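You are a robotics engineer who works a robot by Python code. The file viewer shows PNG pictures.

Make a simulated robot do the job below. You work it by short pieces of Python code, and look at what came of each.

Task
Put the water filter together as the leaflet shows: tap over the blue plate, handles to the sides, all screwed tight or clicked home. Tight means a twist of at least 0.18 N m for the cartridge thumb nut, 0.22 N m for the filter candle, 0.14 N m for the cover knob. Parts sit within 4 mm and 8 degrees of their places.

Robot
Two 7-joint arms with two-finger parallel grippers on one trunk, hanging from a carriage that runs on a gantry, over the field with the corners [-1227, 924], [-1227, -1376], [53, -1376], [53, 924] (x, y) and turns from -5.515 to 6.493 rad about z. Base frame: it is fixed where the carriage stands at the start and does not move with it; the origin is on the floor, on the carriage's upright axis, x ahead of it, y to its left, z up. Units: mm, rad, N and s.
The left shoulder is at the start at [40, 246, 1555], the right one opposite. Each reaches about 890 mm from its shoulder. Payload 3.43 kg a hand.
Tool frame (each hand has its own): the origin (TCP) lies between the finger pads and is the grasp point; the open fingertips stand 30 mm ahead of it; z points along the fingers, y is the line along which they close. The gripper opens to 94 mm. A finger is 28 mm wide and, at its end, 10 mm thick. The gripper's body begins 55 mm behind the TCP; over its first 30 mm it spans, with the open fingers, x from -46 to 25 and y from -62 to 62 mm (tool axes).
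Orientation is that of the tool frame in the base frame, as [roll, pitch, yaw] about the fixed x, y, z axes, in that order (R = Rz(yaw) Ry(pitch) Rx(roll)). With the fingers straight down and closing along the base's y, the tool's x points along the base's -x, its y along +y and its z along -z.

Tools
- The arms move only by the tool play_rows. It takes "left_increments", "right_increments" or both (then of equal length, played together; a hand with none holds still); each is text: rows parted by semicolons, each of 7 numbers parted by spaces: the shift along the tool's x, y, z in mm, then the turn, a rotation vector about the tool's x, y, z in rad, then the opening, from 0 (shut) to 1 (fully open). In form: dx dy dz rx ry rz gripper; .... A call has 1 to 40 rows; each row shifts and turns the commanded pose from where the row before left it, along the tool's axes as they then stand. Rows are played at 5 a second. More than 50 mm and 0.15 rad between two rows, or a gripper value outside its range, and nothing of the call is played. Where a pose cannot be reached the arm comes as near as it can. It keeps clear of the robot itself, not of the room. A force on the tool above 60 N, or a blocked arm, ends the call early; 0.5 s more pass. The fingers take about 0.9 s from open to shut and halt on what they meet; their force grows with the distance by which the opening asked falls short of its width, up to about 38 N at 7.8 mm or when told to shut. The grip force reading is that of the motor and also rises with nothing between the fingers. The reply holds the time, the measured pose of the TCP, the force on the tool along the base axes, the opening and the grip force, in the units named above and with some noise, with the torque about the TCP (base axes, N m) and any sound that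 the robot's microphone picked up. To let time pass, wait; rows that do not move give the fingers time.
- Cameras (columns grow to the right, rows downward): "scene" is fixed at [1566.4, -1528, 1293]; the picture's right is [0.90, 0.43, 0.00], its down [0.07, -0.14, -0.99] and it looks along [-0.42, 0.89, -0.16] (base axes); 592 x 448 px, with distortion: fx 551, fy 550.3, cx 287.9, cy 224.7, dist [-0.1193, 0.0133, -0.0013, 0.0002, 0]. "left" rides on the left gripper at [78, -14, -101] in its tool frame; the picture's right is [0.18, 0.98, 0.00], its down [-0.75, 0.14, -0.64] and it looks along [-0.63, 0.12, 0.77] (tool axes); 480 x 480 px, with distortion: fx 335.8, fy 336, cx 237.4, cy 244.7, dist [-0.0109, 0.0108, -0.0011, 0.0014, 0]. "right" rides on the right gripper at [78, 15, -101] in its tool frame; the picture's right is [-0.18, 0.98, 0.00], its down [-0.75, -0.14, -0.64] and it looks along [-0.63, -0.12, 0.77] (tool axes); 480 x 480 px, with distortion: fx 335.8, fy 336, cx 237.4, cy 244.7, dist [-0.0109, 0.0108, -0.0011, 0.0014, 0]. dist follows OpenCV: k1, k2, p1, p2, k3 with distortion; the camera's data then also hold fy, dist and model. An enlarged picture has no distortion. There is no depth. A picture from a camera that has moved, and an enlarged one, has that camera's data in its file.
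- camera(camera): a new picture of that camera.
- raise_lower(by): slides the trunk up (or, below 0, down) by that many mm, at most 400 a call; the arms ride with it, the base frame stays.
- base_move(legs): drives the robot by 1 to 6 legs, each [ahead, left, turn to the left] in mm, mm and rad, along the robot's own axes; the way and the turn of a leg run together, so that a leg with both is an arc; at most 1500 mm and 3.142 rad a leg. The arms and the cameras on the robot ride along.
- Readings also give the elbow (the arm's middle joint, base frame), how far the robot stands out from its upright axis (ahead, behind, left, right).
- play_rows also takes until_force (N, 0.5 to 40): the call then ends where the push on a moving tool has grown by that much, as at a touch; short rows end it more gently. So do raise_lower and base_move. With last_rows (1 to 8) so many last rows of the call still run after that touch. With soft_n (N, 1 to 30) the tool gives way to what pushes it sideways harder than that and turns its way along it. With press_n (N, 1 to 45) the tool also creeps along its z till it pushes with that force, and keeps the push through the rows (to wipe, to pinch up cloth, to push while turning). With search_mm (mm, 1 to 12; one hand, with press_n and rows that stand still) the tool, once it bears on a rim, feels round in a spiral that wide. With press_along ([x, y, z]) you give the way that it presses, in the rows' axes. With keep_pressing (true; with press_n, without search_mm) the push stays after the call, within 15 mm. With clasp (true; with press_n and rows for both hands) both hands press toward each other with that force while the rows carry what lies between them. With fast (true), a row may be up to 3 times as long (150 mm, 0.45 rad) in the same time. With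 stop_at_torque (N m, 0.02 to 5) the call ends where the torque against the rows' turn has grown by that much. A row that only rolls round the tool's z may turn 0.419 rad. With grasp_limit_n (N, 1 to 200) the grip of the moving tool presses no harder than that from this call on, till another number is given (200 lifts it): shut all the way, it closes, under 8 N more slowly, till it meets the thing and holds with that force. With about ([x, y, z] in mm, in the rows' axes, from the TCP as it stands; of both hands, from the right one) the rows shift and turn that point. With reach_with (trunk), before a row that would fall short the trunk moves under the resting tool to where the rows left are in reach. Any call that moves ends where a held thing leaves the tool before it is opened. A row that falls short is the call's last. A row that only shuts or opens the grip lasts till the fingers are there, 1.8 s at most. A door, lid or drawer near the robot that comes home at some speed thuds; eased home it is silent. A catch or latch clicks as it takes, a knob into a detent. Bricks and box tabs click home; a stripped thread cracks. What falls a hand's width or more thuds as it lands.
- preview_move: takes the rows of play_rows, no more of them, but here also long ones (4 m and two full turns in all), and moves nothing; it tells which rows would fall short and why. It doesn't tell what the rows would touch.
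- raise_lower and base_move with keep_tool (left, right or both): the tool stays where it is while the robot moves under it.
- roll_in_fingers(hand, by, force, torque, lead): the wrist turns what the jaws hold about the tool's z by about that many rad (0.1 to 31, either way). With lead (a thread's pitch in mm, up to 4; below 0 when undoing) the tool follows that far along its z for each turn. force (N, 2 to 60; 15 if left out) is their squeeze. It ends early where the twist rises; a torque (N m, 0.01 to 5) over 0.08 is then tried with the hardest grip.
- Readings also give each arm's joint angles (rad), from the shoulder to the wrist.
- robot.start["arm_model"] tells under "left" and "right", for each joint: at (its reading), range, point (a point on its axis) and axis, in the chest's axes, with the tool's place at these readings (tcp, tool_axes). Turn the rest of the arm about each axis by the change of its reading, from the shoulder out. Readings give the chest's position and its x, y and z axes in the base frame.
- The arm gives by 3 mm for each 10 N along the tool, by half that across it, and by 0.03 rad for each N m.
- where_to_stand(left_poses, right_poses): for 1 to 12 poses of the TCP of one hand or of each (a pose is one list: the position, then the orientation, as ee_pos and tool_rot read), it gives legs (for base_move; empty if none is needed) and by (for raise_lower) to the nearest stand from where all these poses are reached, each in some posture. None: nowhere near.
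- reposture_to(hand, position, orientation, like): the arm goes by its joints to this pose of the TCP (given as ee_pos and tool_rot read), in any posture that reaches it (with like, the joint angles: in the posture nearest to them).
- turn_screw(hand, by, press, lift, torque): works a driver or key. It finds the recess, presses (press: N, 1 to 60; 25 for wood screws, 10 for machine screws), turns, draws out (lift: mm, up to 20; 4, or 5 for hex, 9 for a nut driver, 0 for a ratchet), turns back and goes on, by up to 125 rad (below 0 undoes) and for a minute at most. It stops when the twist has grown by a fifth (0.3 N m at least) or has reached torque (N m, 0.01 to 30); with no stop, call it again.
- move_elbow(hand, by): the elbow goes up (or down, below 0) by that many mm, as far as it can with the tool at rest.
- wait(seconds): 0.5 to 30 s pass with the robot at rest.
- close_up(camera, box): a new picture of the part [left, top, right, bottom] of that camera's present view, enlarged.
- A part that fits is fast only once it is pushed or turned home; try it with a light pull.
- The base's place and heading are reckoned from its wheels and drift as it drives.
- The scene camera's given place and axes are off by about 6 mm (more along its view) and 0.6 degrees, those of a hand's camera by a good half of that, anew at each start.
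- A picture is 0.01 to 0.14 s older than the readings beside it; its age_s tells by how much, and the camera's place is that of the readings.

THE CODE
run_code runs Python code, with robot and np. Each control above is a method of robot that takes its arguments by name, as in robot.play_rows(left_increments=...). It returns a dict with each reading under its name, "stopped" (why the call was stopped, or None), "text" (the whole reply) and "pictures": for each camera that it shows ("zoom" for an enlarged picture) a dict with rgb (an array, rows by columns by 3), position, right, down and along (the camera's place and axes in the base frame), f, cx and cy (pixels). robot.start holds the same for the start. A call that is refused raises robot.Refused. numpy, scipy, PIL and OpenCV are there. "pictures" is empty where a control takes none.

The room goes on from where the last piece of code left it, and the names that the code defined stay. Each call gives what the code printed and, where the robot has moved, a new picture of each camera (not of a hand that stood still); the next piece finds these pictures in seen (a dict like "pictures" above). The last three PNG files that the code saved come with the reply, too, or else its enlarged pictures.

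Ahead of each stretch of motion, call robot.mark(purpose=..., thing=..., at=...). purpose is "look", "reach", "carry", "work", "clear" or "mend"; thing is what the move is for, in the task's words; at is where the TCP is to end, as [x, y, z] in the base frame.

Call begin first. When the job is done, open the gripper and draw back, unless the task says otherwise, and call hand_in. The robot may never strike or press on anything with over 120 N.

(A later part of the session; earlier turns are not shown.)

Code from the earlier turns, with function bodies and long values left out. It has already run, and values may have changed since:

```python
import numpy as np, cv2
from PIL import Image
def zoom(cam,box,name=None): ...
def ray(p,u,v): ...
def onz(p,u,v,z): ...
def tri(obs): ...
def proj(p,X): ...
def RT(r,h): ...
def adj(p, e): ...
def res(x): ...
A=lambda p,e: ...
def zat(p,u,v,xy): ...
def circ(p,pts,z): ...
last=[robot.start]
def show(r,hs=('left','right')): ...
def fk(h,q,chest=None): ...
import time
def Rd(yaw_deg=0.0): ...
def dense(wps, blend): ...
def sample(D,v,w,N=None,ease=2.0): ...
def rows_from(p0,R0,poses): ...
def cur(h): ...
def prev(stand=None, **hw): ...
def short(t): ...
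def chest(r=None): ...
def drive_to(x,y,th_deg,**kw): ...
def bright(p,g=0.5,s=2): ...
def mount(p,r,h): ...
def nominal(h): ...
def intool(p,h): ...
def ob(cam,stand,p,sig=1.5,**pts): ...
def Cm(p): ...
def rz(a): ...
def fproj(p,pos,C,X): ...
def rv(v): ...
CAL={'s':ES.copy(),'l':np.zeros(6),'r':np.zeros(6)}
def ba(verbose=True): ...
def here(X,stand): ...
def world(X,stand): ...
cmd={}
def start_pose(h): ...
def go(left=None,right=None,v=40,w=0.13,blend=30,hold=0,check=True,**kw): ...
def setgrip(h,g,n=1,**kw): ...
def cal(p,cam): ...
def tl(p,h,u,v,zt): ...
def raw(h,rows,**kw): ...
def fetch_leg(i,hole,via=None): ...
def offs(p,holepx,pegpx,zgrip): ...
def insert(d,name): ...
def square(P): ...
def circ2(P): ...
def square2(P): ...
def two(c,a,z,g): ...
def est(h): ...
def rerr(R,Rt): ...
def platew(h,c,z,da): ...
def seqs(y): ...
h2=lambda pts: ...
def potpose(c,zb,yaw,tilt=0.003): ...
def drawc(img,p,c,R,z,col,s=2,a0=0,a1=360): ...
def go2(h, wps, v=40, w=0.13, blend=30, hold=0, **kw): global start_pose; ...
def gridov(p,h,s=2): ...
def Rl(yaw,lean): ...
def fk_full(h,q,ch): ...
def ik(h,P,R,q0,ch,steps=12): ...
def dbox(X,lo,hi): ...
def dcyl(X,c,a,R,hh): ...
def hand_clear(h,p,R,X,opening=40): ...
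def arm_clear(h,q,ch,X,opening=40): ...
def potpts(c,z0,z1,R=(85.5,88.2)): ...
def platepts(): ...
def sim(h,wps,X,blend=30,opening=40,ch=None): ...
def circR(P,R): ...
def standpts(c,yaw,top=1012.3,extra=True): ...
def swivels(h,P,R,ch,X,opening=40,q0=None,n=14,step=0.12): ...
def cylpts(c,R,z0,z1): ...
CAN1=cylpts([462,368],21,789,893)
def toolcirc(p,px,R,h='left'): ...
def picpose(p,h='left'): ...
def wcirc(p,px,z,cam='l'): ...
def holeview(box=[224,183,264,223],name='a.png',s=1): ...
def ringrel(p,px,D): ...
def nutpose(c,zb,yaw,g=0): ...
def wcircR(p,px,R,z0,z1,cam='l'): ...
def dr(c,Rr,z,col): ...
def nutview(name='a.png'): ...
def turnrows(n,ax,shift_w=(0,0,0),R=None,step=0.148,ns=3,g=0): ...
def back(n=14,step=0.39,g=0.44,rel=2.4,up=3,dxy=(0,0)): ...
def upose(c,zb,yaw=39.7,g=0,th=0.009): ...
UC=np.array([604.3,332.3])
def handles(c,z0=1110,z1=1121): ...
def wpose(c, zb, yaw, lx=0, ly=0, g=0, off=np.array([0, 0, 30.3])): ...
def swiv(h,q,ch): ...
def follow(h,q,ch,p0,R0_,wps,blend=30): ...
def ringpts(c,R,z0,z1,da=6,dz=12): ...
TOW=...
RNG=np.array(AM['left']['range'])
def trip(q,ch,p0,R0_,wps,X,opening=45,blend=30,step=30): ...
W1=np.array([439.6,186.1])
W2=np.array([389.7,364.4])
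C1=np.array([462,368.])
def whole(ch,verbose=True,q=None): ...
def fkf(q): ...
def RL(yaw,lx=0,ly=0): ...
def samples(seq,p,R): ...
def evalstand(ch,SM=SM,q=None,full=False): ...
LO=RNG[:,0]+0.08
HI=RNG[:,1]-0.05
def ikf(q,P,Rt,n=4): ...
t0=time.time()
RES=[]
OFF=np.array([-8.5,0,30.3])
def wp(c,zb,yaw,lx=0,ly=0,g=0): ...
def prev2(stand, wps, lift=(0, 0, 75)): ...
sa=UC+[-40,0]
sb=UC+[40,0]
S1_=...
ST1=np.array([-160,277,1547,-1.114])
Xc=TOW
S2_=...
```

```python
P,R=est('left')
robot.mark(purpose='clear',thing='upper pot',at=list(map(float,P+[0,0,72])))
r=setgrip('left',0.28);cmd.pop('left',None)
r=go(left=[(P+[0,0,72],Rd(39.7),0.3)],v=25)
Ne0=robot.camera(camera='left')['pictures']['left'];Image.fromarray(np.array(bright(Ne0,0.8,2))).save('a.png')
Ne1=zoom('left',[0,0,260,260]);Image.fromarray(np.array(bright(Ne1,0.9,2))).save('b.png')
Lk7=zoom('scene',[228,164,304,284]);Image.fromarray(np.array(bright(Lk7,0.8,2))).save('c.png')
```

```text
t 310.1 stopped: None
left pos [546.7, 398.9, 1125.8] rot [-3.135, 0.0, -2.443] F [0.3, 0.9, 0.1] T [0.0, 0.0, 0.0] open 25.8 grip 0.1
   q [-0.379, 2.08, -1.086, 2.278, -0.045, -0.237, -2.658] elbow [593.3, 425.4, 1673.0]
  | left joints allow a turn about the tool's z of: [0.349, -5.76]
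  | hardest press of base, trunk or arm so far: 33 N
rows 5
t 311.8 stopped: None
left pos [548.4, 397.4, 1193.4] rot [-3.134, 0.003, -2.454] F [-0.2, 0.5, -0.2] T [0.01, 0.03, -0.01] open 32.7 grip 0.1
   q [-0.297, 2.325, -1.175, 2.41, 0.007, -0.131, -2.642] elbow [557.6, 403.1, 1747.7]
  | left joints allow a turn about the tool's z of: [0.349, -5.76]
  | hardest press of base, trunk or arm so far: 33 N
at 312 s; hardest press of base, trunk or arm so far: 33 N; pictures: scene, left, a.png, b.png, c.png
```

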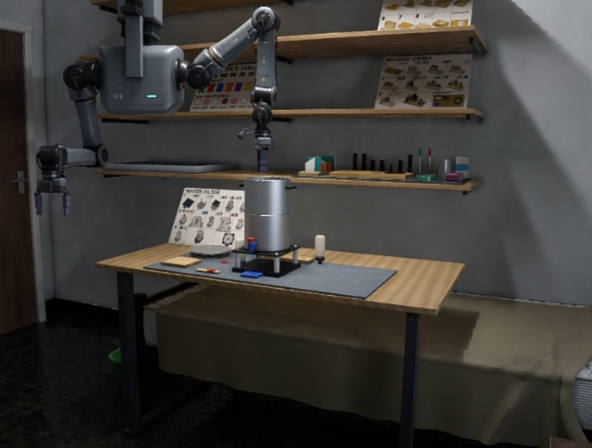

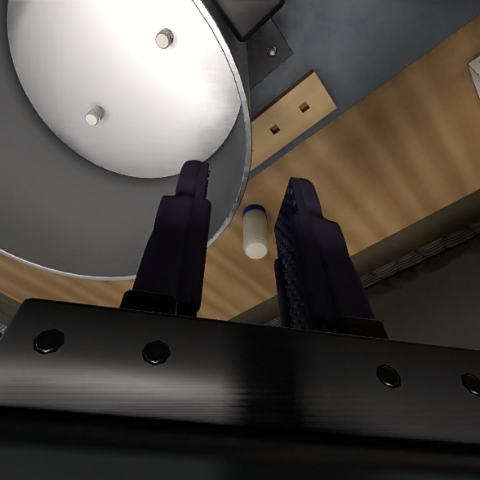

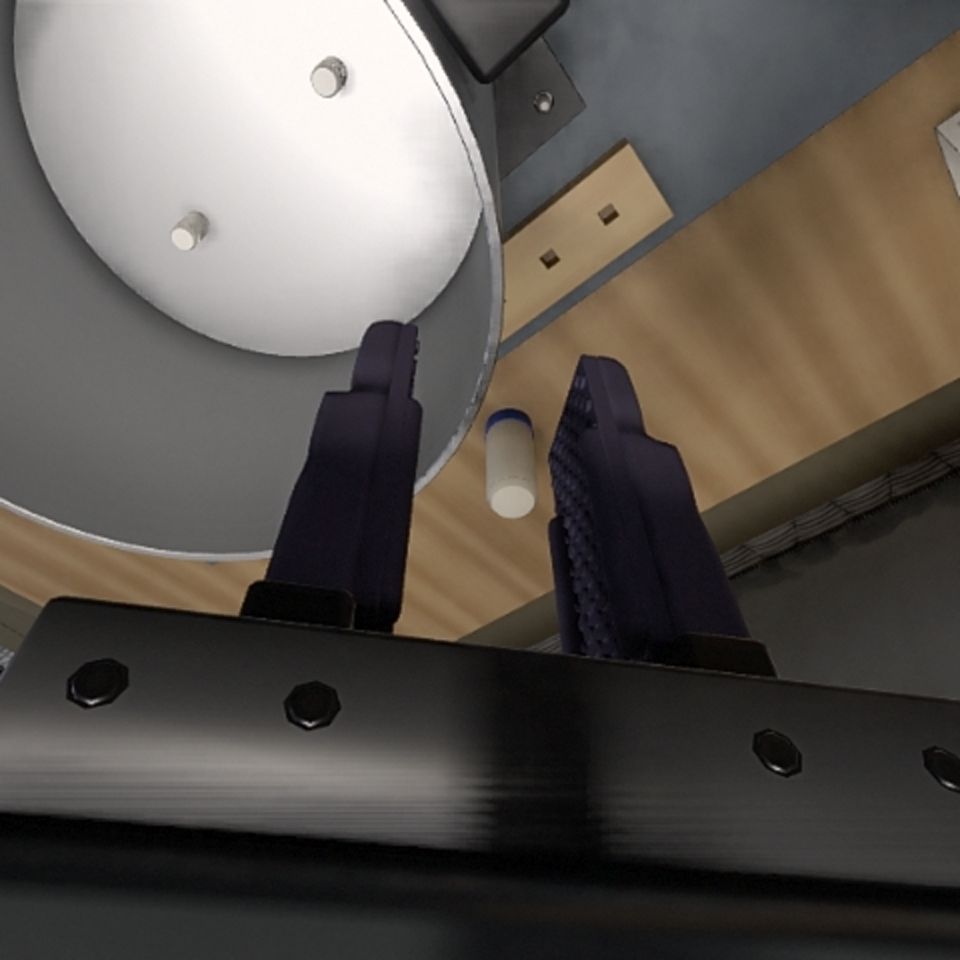

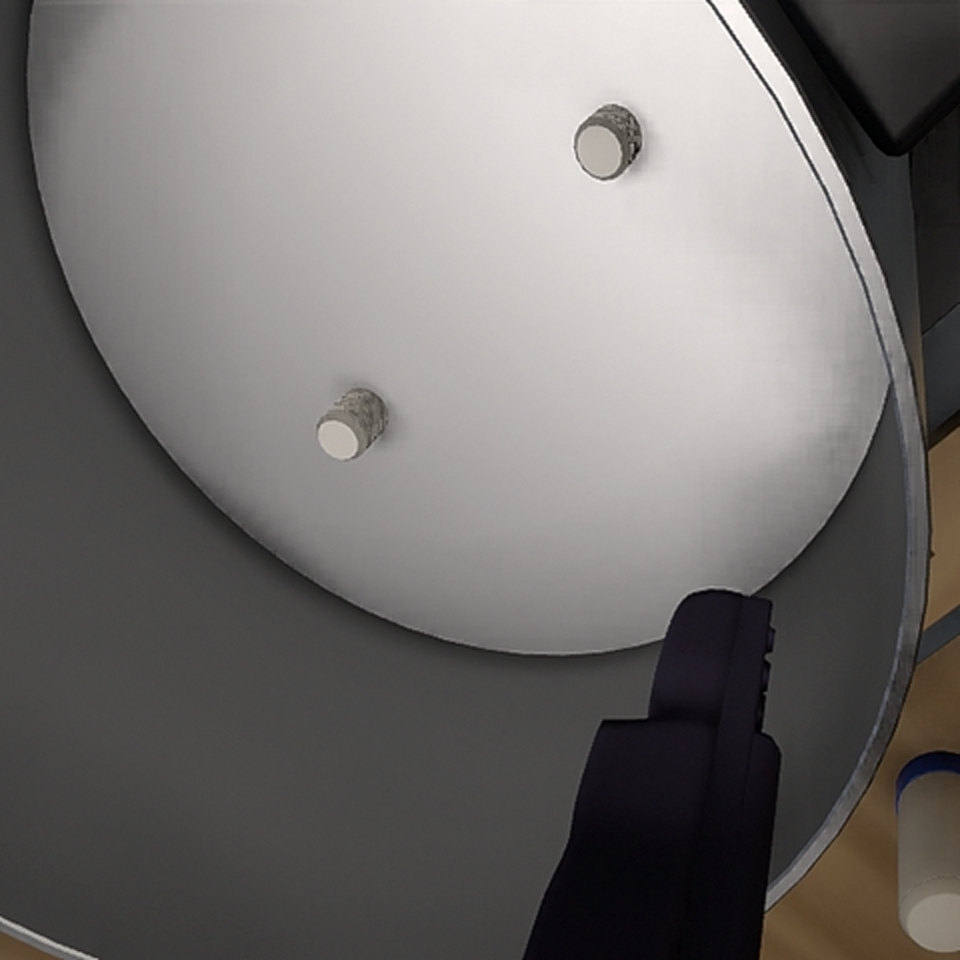

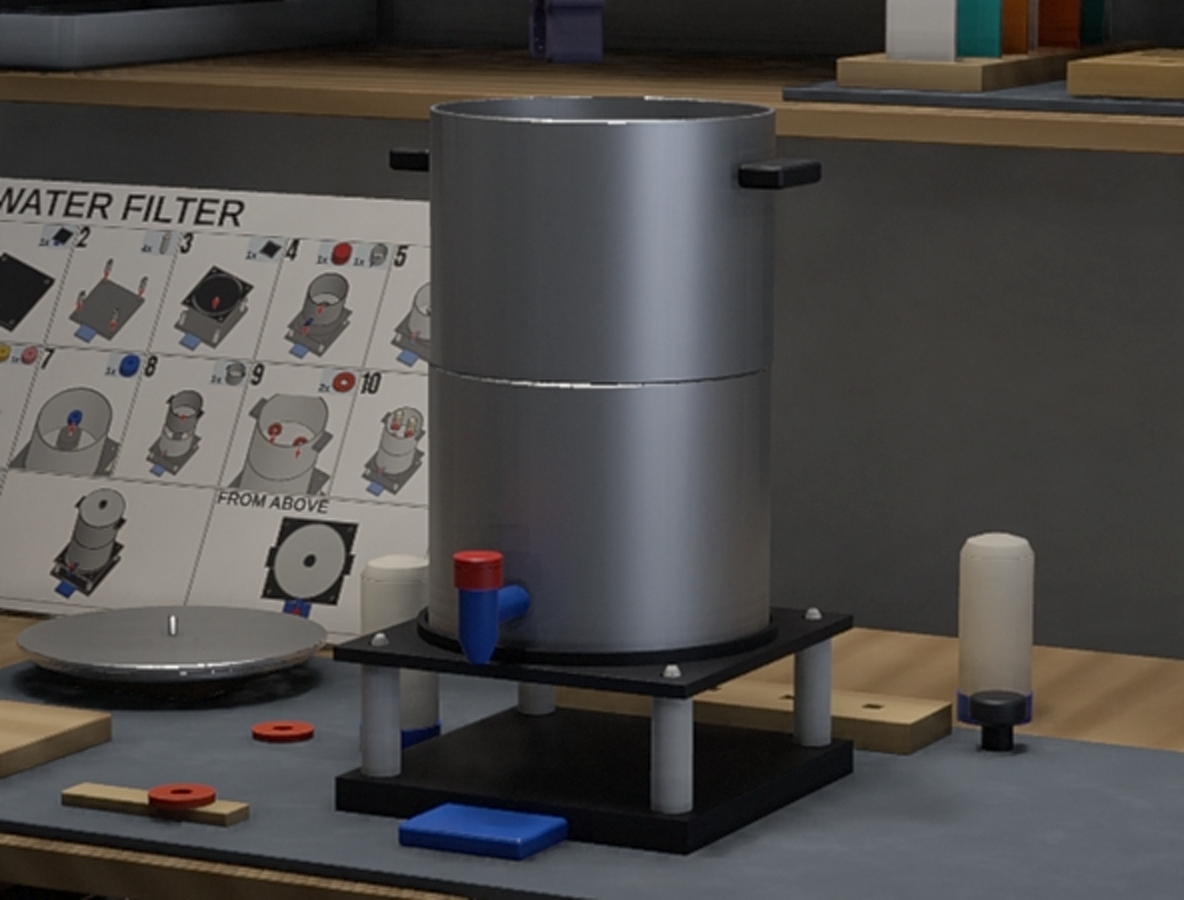

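```python
flo=[(31,10),(28,120),(55,260),(130,405),(240,525),(380,620),(550,655),(660,640),(760,590),(835,505),(885,400)]
print('floor',wcircR(Ne1,h2(flo),85.5,990,1050))
rim=[(0,502),(100,543),(200,560),(270,557),(420,490),(475,415),(500,340),(503,250),(490,170),(450,80),(400,0)]
print('rim',wcircR(Ne0,h2(rim),88,1100,1170))
q=cal(Ne1,'l')
for z in (1033,1036,1039):
    a_=onz(q,*h2([(599,152)])[0],z);b_=onz(q,*h2([(337,440)])[0],z);print(z,a_,b_,(a_+b_)/2,np.linalg.norm(a_-b_))
print('peg',onz(cal(Ne0,'l'),*h2([(545,104)])[0],879.5))
robot.mark(purpose='reach',thing='red washer',at=list(map(float,wp(W2,789,30)[0])))
r=drive_to(-160,277,np.degrees(chest()[3]));cmd.pop('left',None)
```

```text
floor (array([ 604.6,  331. , 1017.6]), np.float64(0.8030419720044364))
rim (array([ 604.1,  331.7, 1143.5]), np.float64(0.6787053378001531))
1033 [ 564.8  331.2 1033. ] [ 646.2  331.  1033. ] [ 605.5  331.1 1033. ] 81.3584107285107
1036 [ 564.   331.3 1036. ] [ 644.4  331.  1036. ] [ 604.2  331.2 1036. ] 80.41174522792542
1039 [ 563.2  331.3 1039. ] [ 642.7  331.1 1039. ] [ 603.   331.2 1039. ] 79.46507972734001
peg [520.7 412.8 879.5]
t 313.6 stopped: None
left pos [342.2, 394.6, 1193.6] rot [-3.133, 0.006, -2.45] F [1.0, 0.2, -0.7] T [0.0, -0.01, 0.01] open 27.9 grip 0.0
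   q [-0.297, 2.325, -1.175, 2.41, 0.007, -0.131, -2.642] elbow [356.4, 400.7, 1744.2]
right pos [-257.7, -123.2, 1046.2] rot [3.141, -0.001, 2.032] F [0.1, -0.7, 0.2] T [-0.03, -0.03, -0.01] open 91.9 grip 0.0
   q [-0.347, -0.105, 0.175, 2.059, -0.283, -1.703, 0.079] elbow [-371.4, 218.6, 1218.5]
  | hardest press of base, trunk or arm so far: 33 N
[-157.5, 274.2, -1.11] [-156.2, 272.0, 1547.8]
at 314 s; hardest press of base, trunk or arm so far: 33 N; pictures: scene, right, left
```

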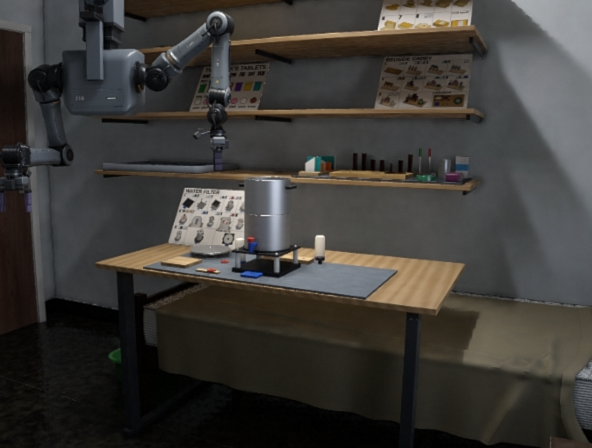

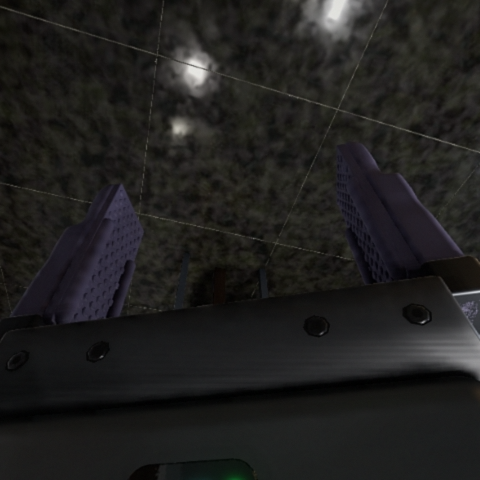

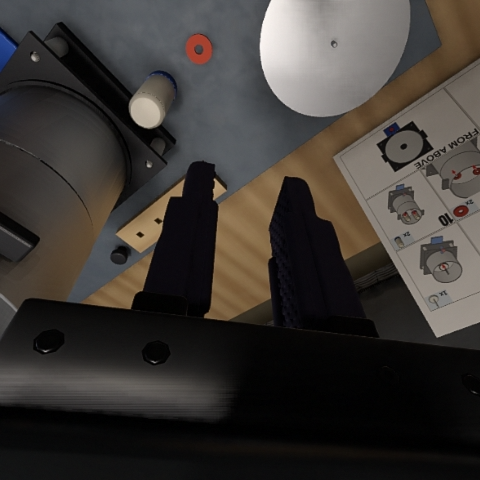

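```python
Nf0=zoom('left',[20,0,230,210]);Image.fromarray(np.array(bright(Nf0,0.7,2))).save('a.png')
Nf1=zoom('left',[250,0,420,170]);Image.fromarray(np.array(bright(Nf1,1.0,2))).save('b.png')
Nf2=zoom('left',[370,170,480,320]);Image.fromarray(np.array(bright(Nf2,0.7,2))[::-1,::-1]).save('c.png')
```

```text
at 314 s; hardest press of base, trunk or arm so far: 33 N; pictures: a.png, b.png, c.png
```

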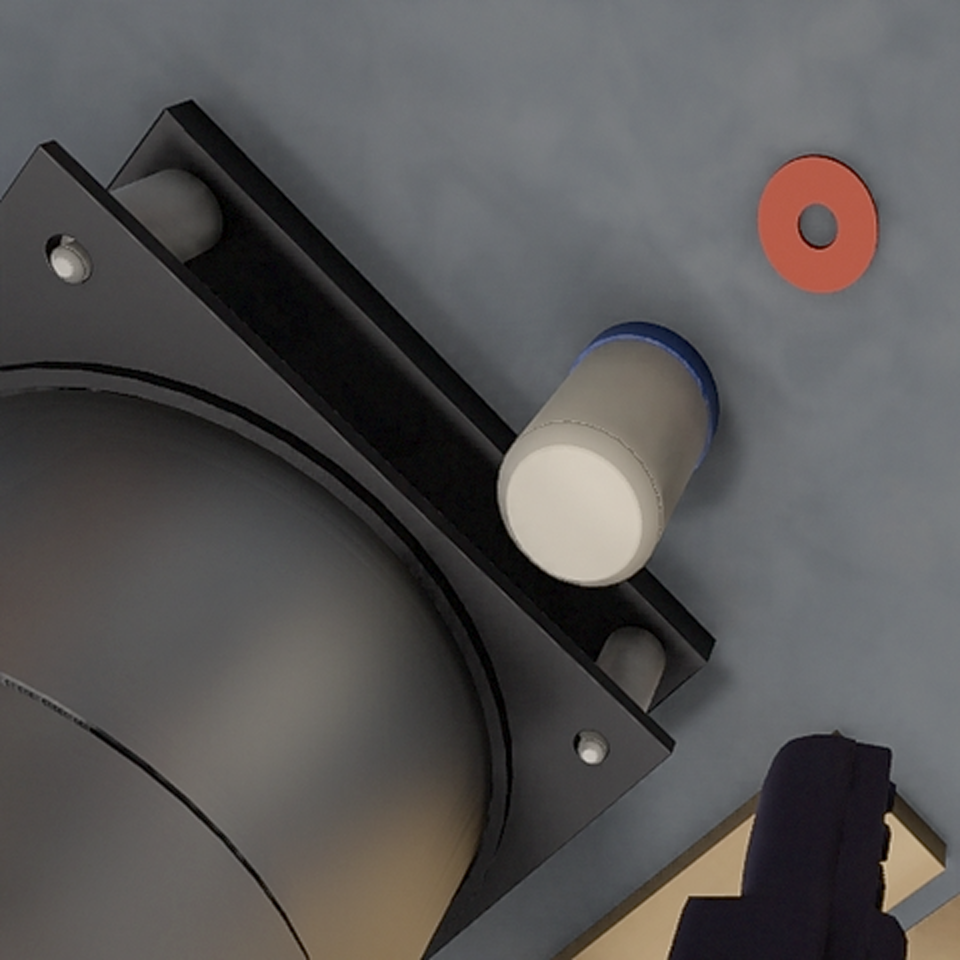

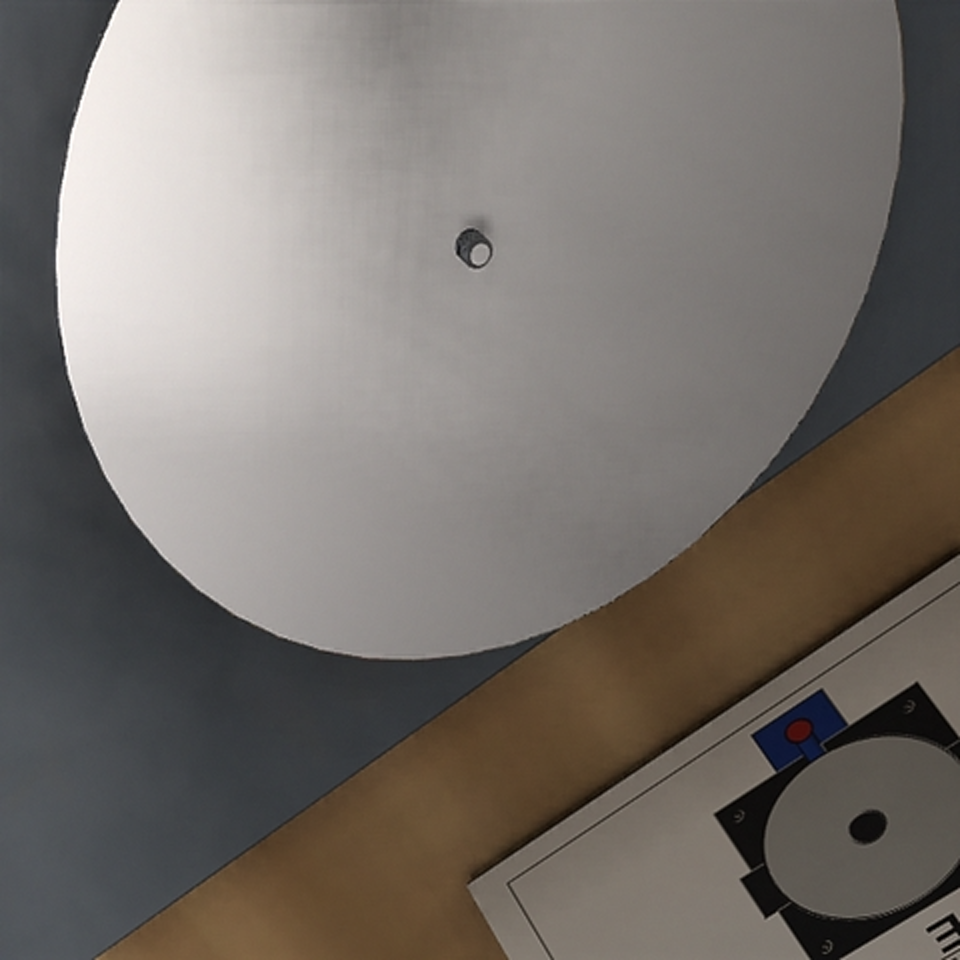

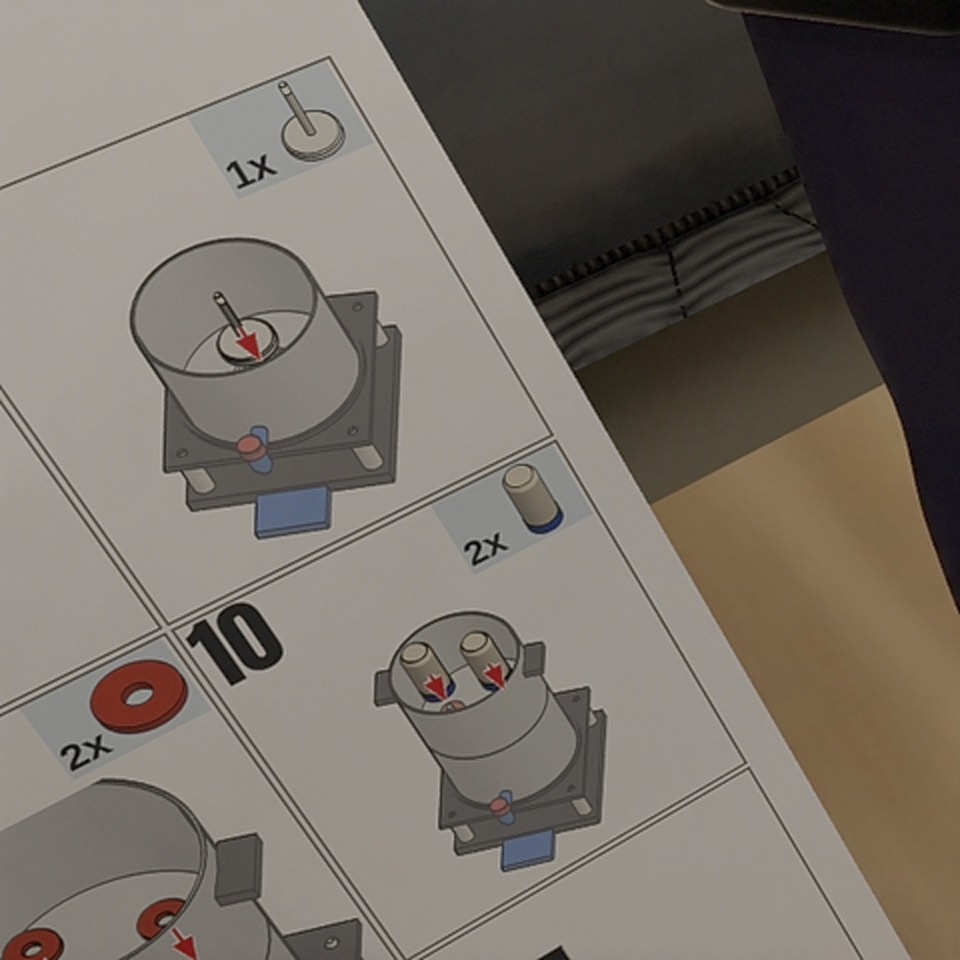

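```python
q=cal(Nf0,'l')
print('pegs',onz(q,*h2([(64,265)])[0],879.5),onz(q,*h2([(591,753)])[0],879.5),'base corners',onz(q,*h2([(167,108)])[0],806.6),onz(q,*h2([(706,660)])[0],806.6))
print('washer',wcirc(Nf0,h2([(758,215),(775,172),(812,156),(855,176),(877,230),(860,277),(822,293),(778,272)]),793),wcirc(Nf0,h2([(798,224),(816,203),(837,228),(819,250)]),793))
ct=[(506,495),(522,457),(560,445),(610,466),(641,520),(632,563),(595,582),(545,565),(515,530)]
cs=[(498,485),(520,438),(565,421),(620,443),(655,490),(662,530),(640,572),(595,587)]
for z in (889,893,897):print('c1 top',z,wcirc(Nf0,h2(ct),z),wcirc(Nf0,h2(cs),z-7))
print('c1 bot',wcirc(Nf0,h2([(590,345),(610,328),(640,322),(685,339),(712,375),(719,410),(712,445)]),788.8),wcirc(Nf0,h2([(575,365),(600,340),(635,334),(680,355),(710,405),(708,450)]),802))
ld=[(110,0),(72,120),(56,250),(70,390),(130,520),(230,615),(390,660),(550,632),(700,540),(820,395),(885,230),(903,100),(895,5)]
for z in (812,815):print('lid',z,wcirc(Nf1,h2(ld),z),onz(cal(Nf1,'l'),*h2([(480,255)])[0],z+12))
```

```text
pegs [519.4 248.5 879.5] [519.8 413.8 879.5] base corners [503.3 232.  806.6] [504.8 430.3 806.6]
washer (array([391.2, 363.8]), np.float64(17.079971842359473), np.float64(0.17726805721258998)) (array([391.3, 363.8]), np.float64(5.729812177529032), np.float64(0.16710947758603112))
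c1 top 889 (array([466. , 364.9]), np.float64(17.249362598345662), np.float64(0.7206490140943842)) (array([466.6, 365.1]), np.float64(21.228564895829045), np.float64(0.3265471167517653))
c1 top 893 (array([464.3, 364.6]), np.float64(17.07709613289549), np.float64(0.7134520143411471)) (array([464.9, 364.8]), np.float64(21.02020038727106), np.float64(0.32334196229601275))
c1 top 897 (array([462.6, 364.2]), np.float64(16.904829667455555), np.float64(0.7062550145737028)) (array([463.2, 364.5]), np.float64(20.811835878717012), np.float64(0.3201368078364588))
c1 bot (array([465.3, 364.8]), np.float64(22.08045478406713), np.float64(0.30320403138780705)) (array([465.4, 364.7]), np.float64(21.953906674047214), np.float64(0.15569584481339405))
lid 812 (array([255.6, 463.1]), np.float64(90.2638397080436), np.float64(1.0555948166409763)) [255.4 463.4 824. ]
lid 815 (array([255.9, 462.3]), np.float64(89.69676966492909), np.float64(1.048963188736522)) [255.7 462.6 827. ]
at 314 s; hardest press of base, trunk or arm so far: 33 N; pictures: none, as the robot has not moved
```

```python
W2=np.array([391.3,363.8]);C1=np.array([465.3,364.8]);CAN1=cylpts(C1,22,789,892);LID=np.array([255.6,463.0])
X1=np.vstack([TOW,CAN1])
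for yaw in (22,30,38): P_,R_,_=wp(W2,789,yaw);print(yaw,{k:round(v,1) for k,v in hand_clear('left',P_,R_,X1,50).items()})
wps=[wp(W2+[-12,5],960,33,g=0.5),wp(W2,815,30,g=0.52)]
print(sim('left',wps,X1));print(prev(None,left=wps+[wp(W2,789,30)]))
```

```text
22 {'body': np.float64(11.1), 'cam': np.float64(125.3), 'fing': np.float64(41.7)}
30 {'body': np.float64(10.7), 'cam': np.float64(121.4), 'fing': np.float64(37.1)}
38 {'body': np.float64(12.3), 'cam': np.float64(116.8), 'fing': np.float64(31.7)}
{'fore': (55.0, [384.0, 360.0, 845.0]), 'elbow': (246.0, [384.0, 360.0, 845.0]), 'j5': (36.0, [383.0, 360.0, 851.0]), 'j6': (56.2, [378.0, 362.0, 916.0]), 'body': (13.6, [384.0, 360.0, 845.0]), 'cam': (131.6, [384.0, 360.0, 845.0]), 'fing': (37.1, [384.0, 360.0, 845.0])}
every row is in reach
at 314 s; hardest press of base, trunk or arm so far: 33 N; pictures: scene
```

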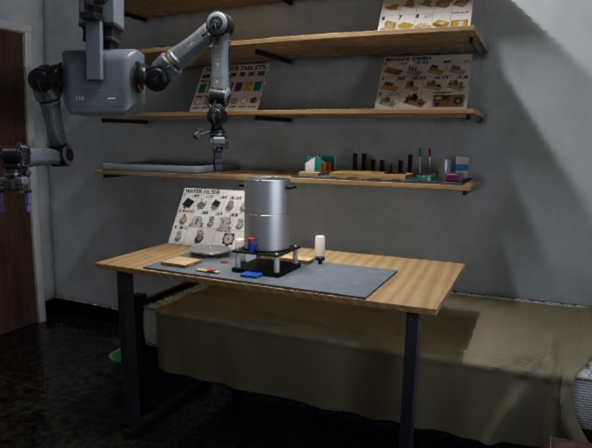

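```python
wps=[wp(W2+[-12,5],960,33,g=0.5),wp(W2,818,30,g=0.52)]
r=go(left=wps,v=35,hold=1)
P,R=est('left');print(P,rerr(R,Rd(30)))
Ng0=zoom('left',[150,60,350,260]);Image.fromarray(np.array(bright(Ng0,0.7,2))).save('a.png')
print(arm_clear('left',last[0]['left_joint angles'],chest(),X1,50))
```

```text
rows 14
t 317.0 stopped: None
left pos [383.5, 358.4, 850.4] rot [-3.141, 0.0, -2.618] F [0.2, 0.3, 0.1] T [0.01, 0.01, -0.03] open 48.6 grip 0.1
   q [0.295, 1.159, -1.597, 1.311, -0.274, -0.141, -3.026] elbow [368.9, 436.1, 1389.8]
  | left joints allow a turn about the tool's z of: [0.0, -6.283]
  | hardest press of base, trunk or arm so far: 33 N
[383.2 358.5 850.3] [-0.0005, -0.0, 0.0002]
{'fore': 56.3, 'elbow': 230.1, 'j5': 42.4, 'j6': 76.4, 'body': 17.9, 'cam': 135.2, 'fing': 38.5}
at 317 s; hardest press of base, trunk or arm so far: 33 N; pictures: scene, left, a.png
```

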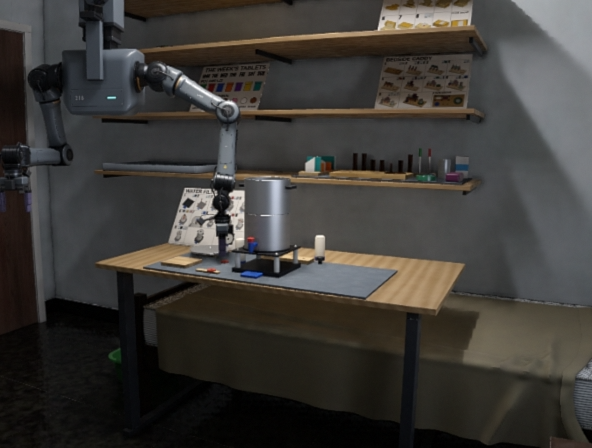

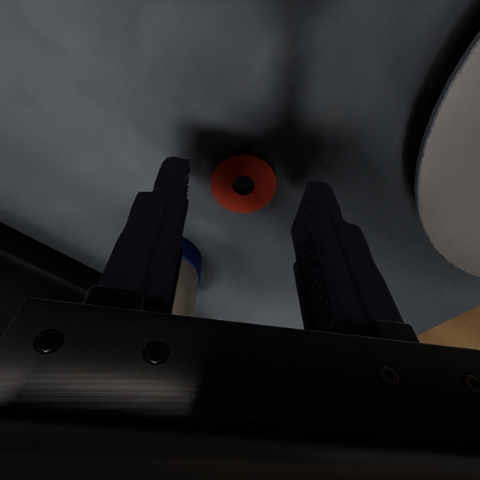

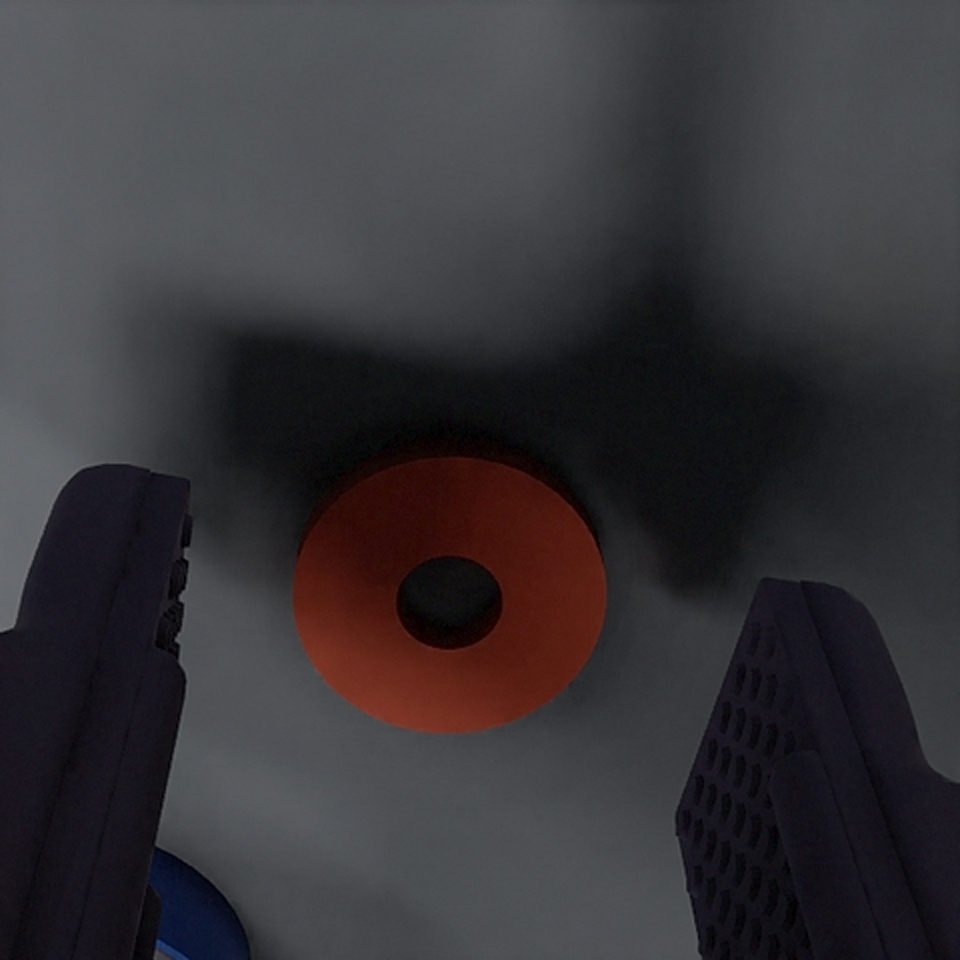

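```python
wo=[(293,592),(320,515),(380,470),(452,457),(530,476),(585,526),(607,595),(585,670),(520,720),(445,733),(365,713),(312,660)]
wh=[(397,601),(450,556),(503,602),(449,649)]
print(toolcirc(Ng0,h2(wo),17),wcircR(Ng0,h2(wo),17,770,810),wcirc(Ng0,h2(wo),793),wcirc(Ng0,h2(wh),793),picpose(Ng0)[0])
print('bottom',wcirc(Ng0,h2([(310,510),(370,460),(450,443),(530,461),(590,515)]),788.8))
print('cand',wcirc(Ng0,h2([(157,846),(200,870),(235,910),(250,955)]),788.8))
```

```text
(array([-8.6,  1.8, 55.6]), np.float64(0.281303924478177)) (array([389.4, 364.4, 794.6]), np.float64(0.2814556460192428)) (array([390.1, 365. ]), np.float64(17.17820987906349), np.float64(0.2844061270049991)) (array([390., 365.]), np.float64(5.781932129593583), np.float64(0.006374975934593685)) [382.9 358.5 850.3]
bottom (array([391.3, 365.8]), np.float64(18.24437797162584), np.float64(0.06176342254606482))
cand (array([462.3, 365.4]), np.float64(20.62392194762305), np.float64(0.08003716785958304))
at 317 s; hardest press of base, trunk or arm so far: 33 N; pictures: none, as the robot has not moved
```

```python
r=raw('left','0.3 1.0 11 0 0 0 0.5;0.2 0.8 9 0 0 0 0.48;0 0 4 0 0 0 0.46')
r=raw('left',';'.join(['0 0 1.5 0 0 0 0.46']*7),until_force=2.5)
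Ng1=zoom('left',[150,110,350,310]);Image.fromarray(np.array(bright(Ng1,0.6,2))).save('a.png')
```

```text
t 318.4 stopped: None
left pos [381.6, 362.6, 825.7] rot [-3.141, 0.0, -2.618] F [1.1, -0.7, -0.1] T [0.05, 0.0, 0.01] open 43.1 grip 0.1
   q [0.279, 1.08, -1.611, 1.196, -0.244, -0.105, -3.03] elbow [359.1, 428.1, 1370.4]
  | left joints allow a turn about the tool's z of: [0.0, -6.283]
  | hardest press of base, trunk or arm so far: 33 N
t 320.2 stopped: stopped in row 6 (left hand): the force on the tool changed by as much as was asked; the commanded pose now lies on the row's line, as far along as the tool got
left pos [382.5, 361.5, 818.8] rot [-3.141, 0.0, -2.618] F [0.2, 0.4, -0.2] T [0.0, -0.01, 0.01] open 43.1 grip 0.0
   q [0.382, 1.058, -1.789, 1.173, -0.19, -0.082, -2.951] elbow [364.8, 410.3, 1364.9]
  | left joints allow a turn about the tool's z of: [0.349, -6.283]
  | hardest press of base, trunk or arm so far: 33 N
  | stopped in row 6 (left hand): the force on the tool changed by as much as was asked; the commanded pose now lies on the row's line, as far along as the tool got
at 320 s; hardest press of base, trunk or arm so far: 33 N; pictures: scene, left, a.png
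```

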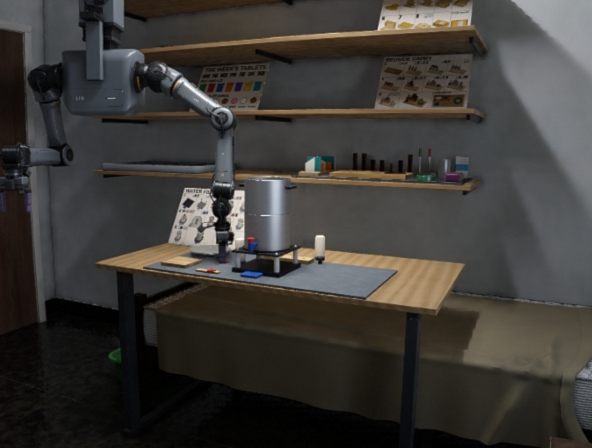

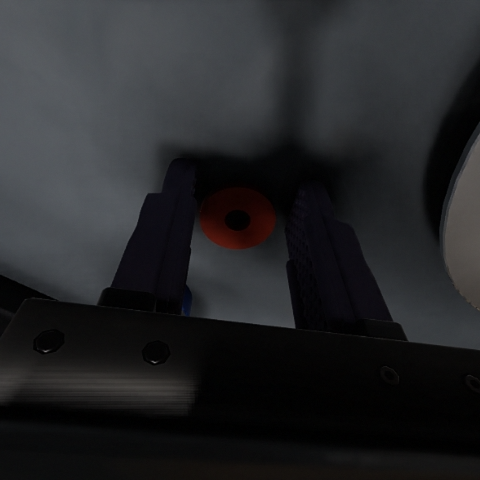

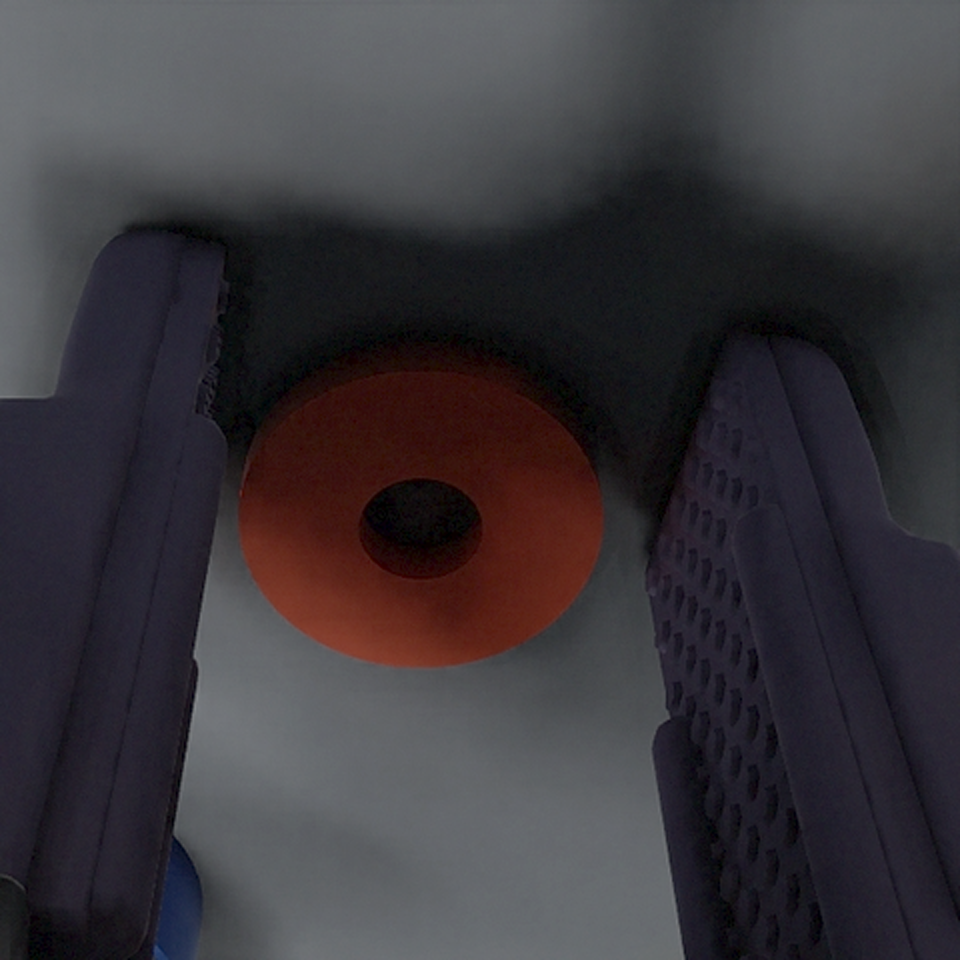

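```python
wo=[(239,520),(270,440),(340,387),(425,371),(510,392),(572,443),(603,520),(578,598),(510,651),(420,668),(325,646),(262,592)]
print(toolcirc(Ng1,h2(wo),17))
for u in [(730,337),(648,572),(224,243)]: print(tl(Ng1,'left',*h2([u])[0],30.3))
```

```text
(array([-9.4, -1.1, 25.2]), np.float64(0.27131862845700283))
[13.  22.7 30.3]
[-13.8  22.7  30.3]
[ 13.7 -22.5  30.3]
at 320 s; hardest press of base, trunk or arm so far: 33 N; pictures: none, as the robot has not moved
```

```python
r=raw('left','-1.4 -0.7 -0.4 0 0 0 0.42;0 0 0 0 0 0 0',grasp_limit_n=22)
P,R=est('left');EW=(P,R);print(P,rerr(R,Rd(30)))
Ng2=zoom('left',[170,140,310,280]);Image.fromarray(np.array(bright(Ng2,0.6,2))).save('a.png')
```

```text
t 321.9 stopped: None
left pos [383.8, 360.9, 818.5] rot [-3.141, 0.0, -2.618] F [0.5, -0.1, -0.1] T [0.04, -0.03, -0.03] open 32.7 grip 22.5
   q [0.384, 1.058, -1.787, 1.169, -0.194, -0.079, -2.953] elbow [364.8, 410.3, 1364.9]
  | left joints allow a turn about the tool's z of: [0.349, -6.283]
  | hardest press of base, trunk or arm so far: 33 N
[383.7 360.5 818.2] [-0.0007, 0.001, 0.0009]
at 322 s; hardest press of base, trunk or arm so far: 33 N; pictures: scene, left, a.png
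```

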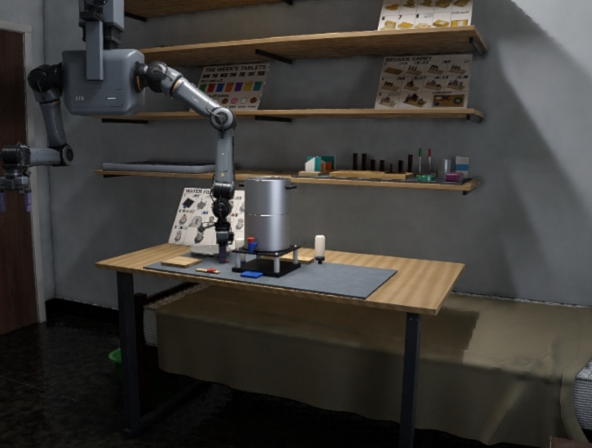

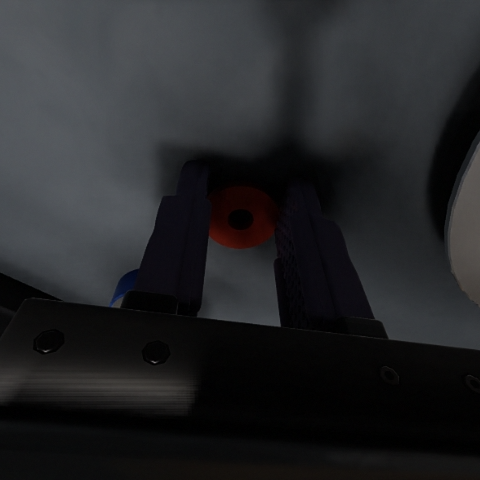

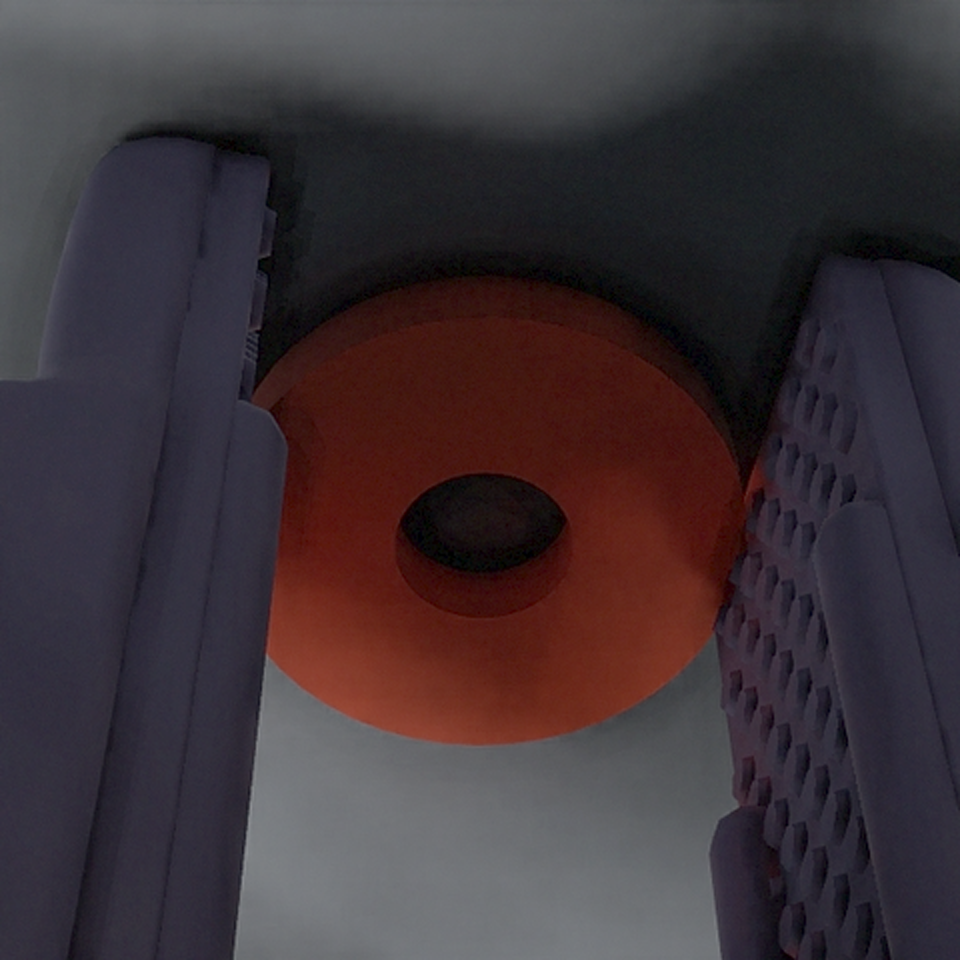

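```python
wo=[(275,410),(350,350),(490,317),(610,345),(700,415),(738,480),(712,630),(610,718),(480,745),(360,720),(268,650)]
wh=[(396,545),(485,473),(573,548),(484,618)]
wt,_=toolcirc(Ng2,h2(wo),17);print(wt)
qq=adj(intool(Ng2,'left'),CAL['l']);print(circ2([onz(qq,u,v,25.6) for u,v in h2(wh)]))
OFF=np.array([*circ2([onz(qq,u,v,25.6) for u,v in h2(wh)])[0],30.2]);print(OFF)
UC=np.array([604.0,331.5]);sa=UC+[-40,0];sb=UC+[40,0]
wps=[wp(W2+[-12,3],900,40),wp(W2+[-5,0],1080,100),wp((440,350),1175,140),wp(sa+[3,0],1175,180,2),wp(sa+[3,0],1140,180,2)]
print(sim('left',wps,X1))
robot.mark(purpose='carry',thing='red washer',at=list(map(float,wp(sa,1020,180,2)[0])))
r=go(left=wps,v=38,w=0.14,hold=1)
P,R=est('left');print(P+R@OFF,rerr(R,wps[-1][1]))
Nh0=robot.camera(camera='left')['pictures']['left'];Image.fromarray(np.array(bright(Nh0,0.8,2))).save('a.png')
```

```text
[-8.8  0.2 25.4]
(array([-8.9,  0.2]), np.float64(5.821999142159326), np.float64(0.01989922662786192))
[-8.9  0.2 30.2]
{'fore': (58.1, [381.0, 361.0, 843.0]), 'elbow': (211.4, [383.0, 361.0, 825.0]), 'j5': (46.2, [381.0, 361.0, 843.0]), 'j6': (64.5, [374.0, 361.0, 915.0]), 'body': (12.0, [383.0, 361.0, 825.0]), 'cam': (103.7, [401.0, 353.0, 1131.0]), 'fing': (31.3, [509.0, 338.0, 1205.0])}
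rows 25
t 327.1 stopped: None
left pos [575.3, 332.6, 1168.5] rot [3.138, 0.038, -0.006] F [-0.1, -0.4, 0.1] T [0.03, -0.03, 0.02] open 32.7 grip 21.8
   q [0.752, 1.693, -1.255, 1.466, -1.103, 0.171, -0.644] elbow [388.1, 498.1, 1563.2]
  | left joints allow a turn about the tool's z of: [2.269, -3.665]
  | hardest press of base, trunk or arm so far: 33 N
[ 564.8  332.4 1138.2] [-0.004, 0.0025, -0.0055]
at 327 s; hardest press of base, trunk or arm so far: 33 N; pictures: scene, left, a.png
```

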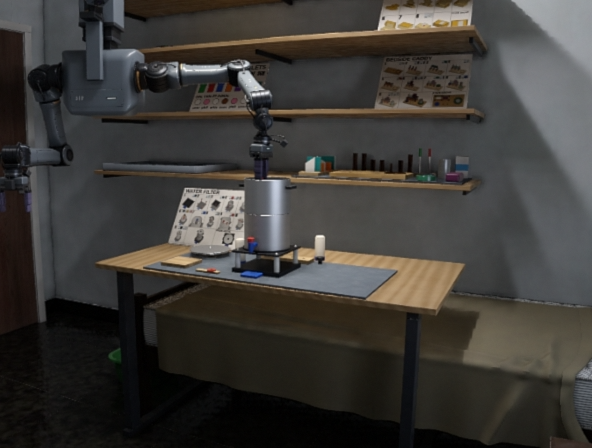

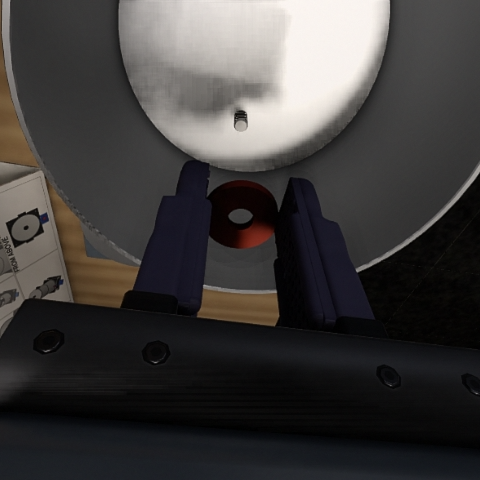

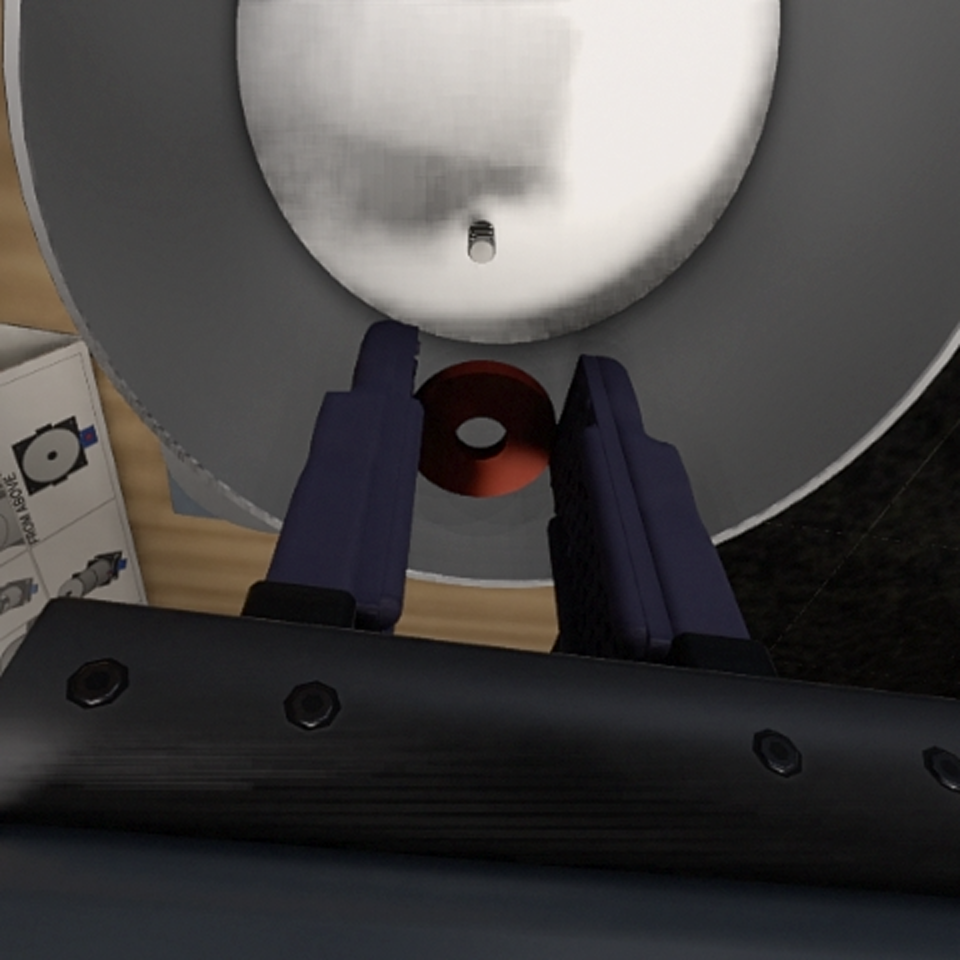

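```python
def avgzoom(box,n=4,cam='left'):
    zs=[zoom(cam,box) for _ in range(n)];z=zs[-1];z['rgb']=np.mean([x['rgb'].astype(float) for x in zs],0).astype(np.uint8);return z
Nh1=avgzoom([170,140,310,280]);Image.fromarray(np.array(bright(Nh1,0.55,2))).save('a.png')
Nh2=zoom('left',[210,90,270,150]);Image.fromarray(np.array(bright(Nh2,1.0,2))).save('b.png')
rim=[(5,10),(8,130),(40,260),(100,375),(170,455),(270,527),(410,579),(480,587),(550,586),(720,546),(820,490),(900,420),(955,350)]
print(wcircR(Nh0,h2(rim),88,1100,1170))
flo=[(238,10),(240,100),(270,200),(330,280),(420,333),(500,345),(600,325),(690,265),(750,175),(778,70)]
print(wcircR(Nh0,h2(flo),85.5,990,1050))
```

```text
(array([ 602.7,  331.8, 1143.7]), np.float64(0.7628621190932279))
(array([ 602.6,  331.5, 1019.2]), np.float64(1.176291116511024))
at 327 s; hardest press of base, trunk or arm so far: 33 N; pictures: a.png, b.png
```

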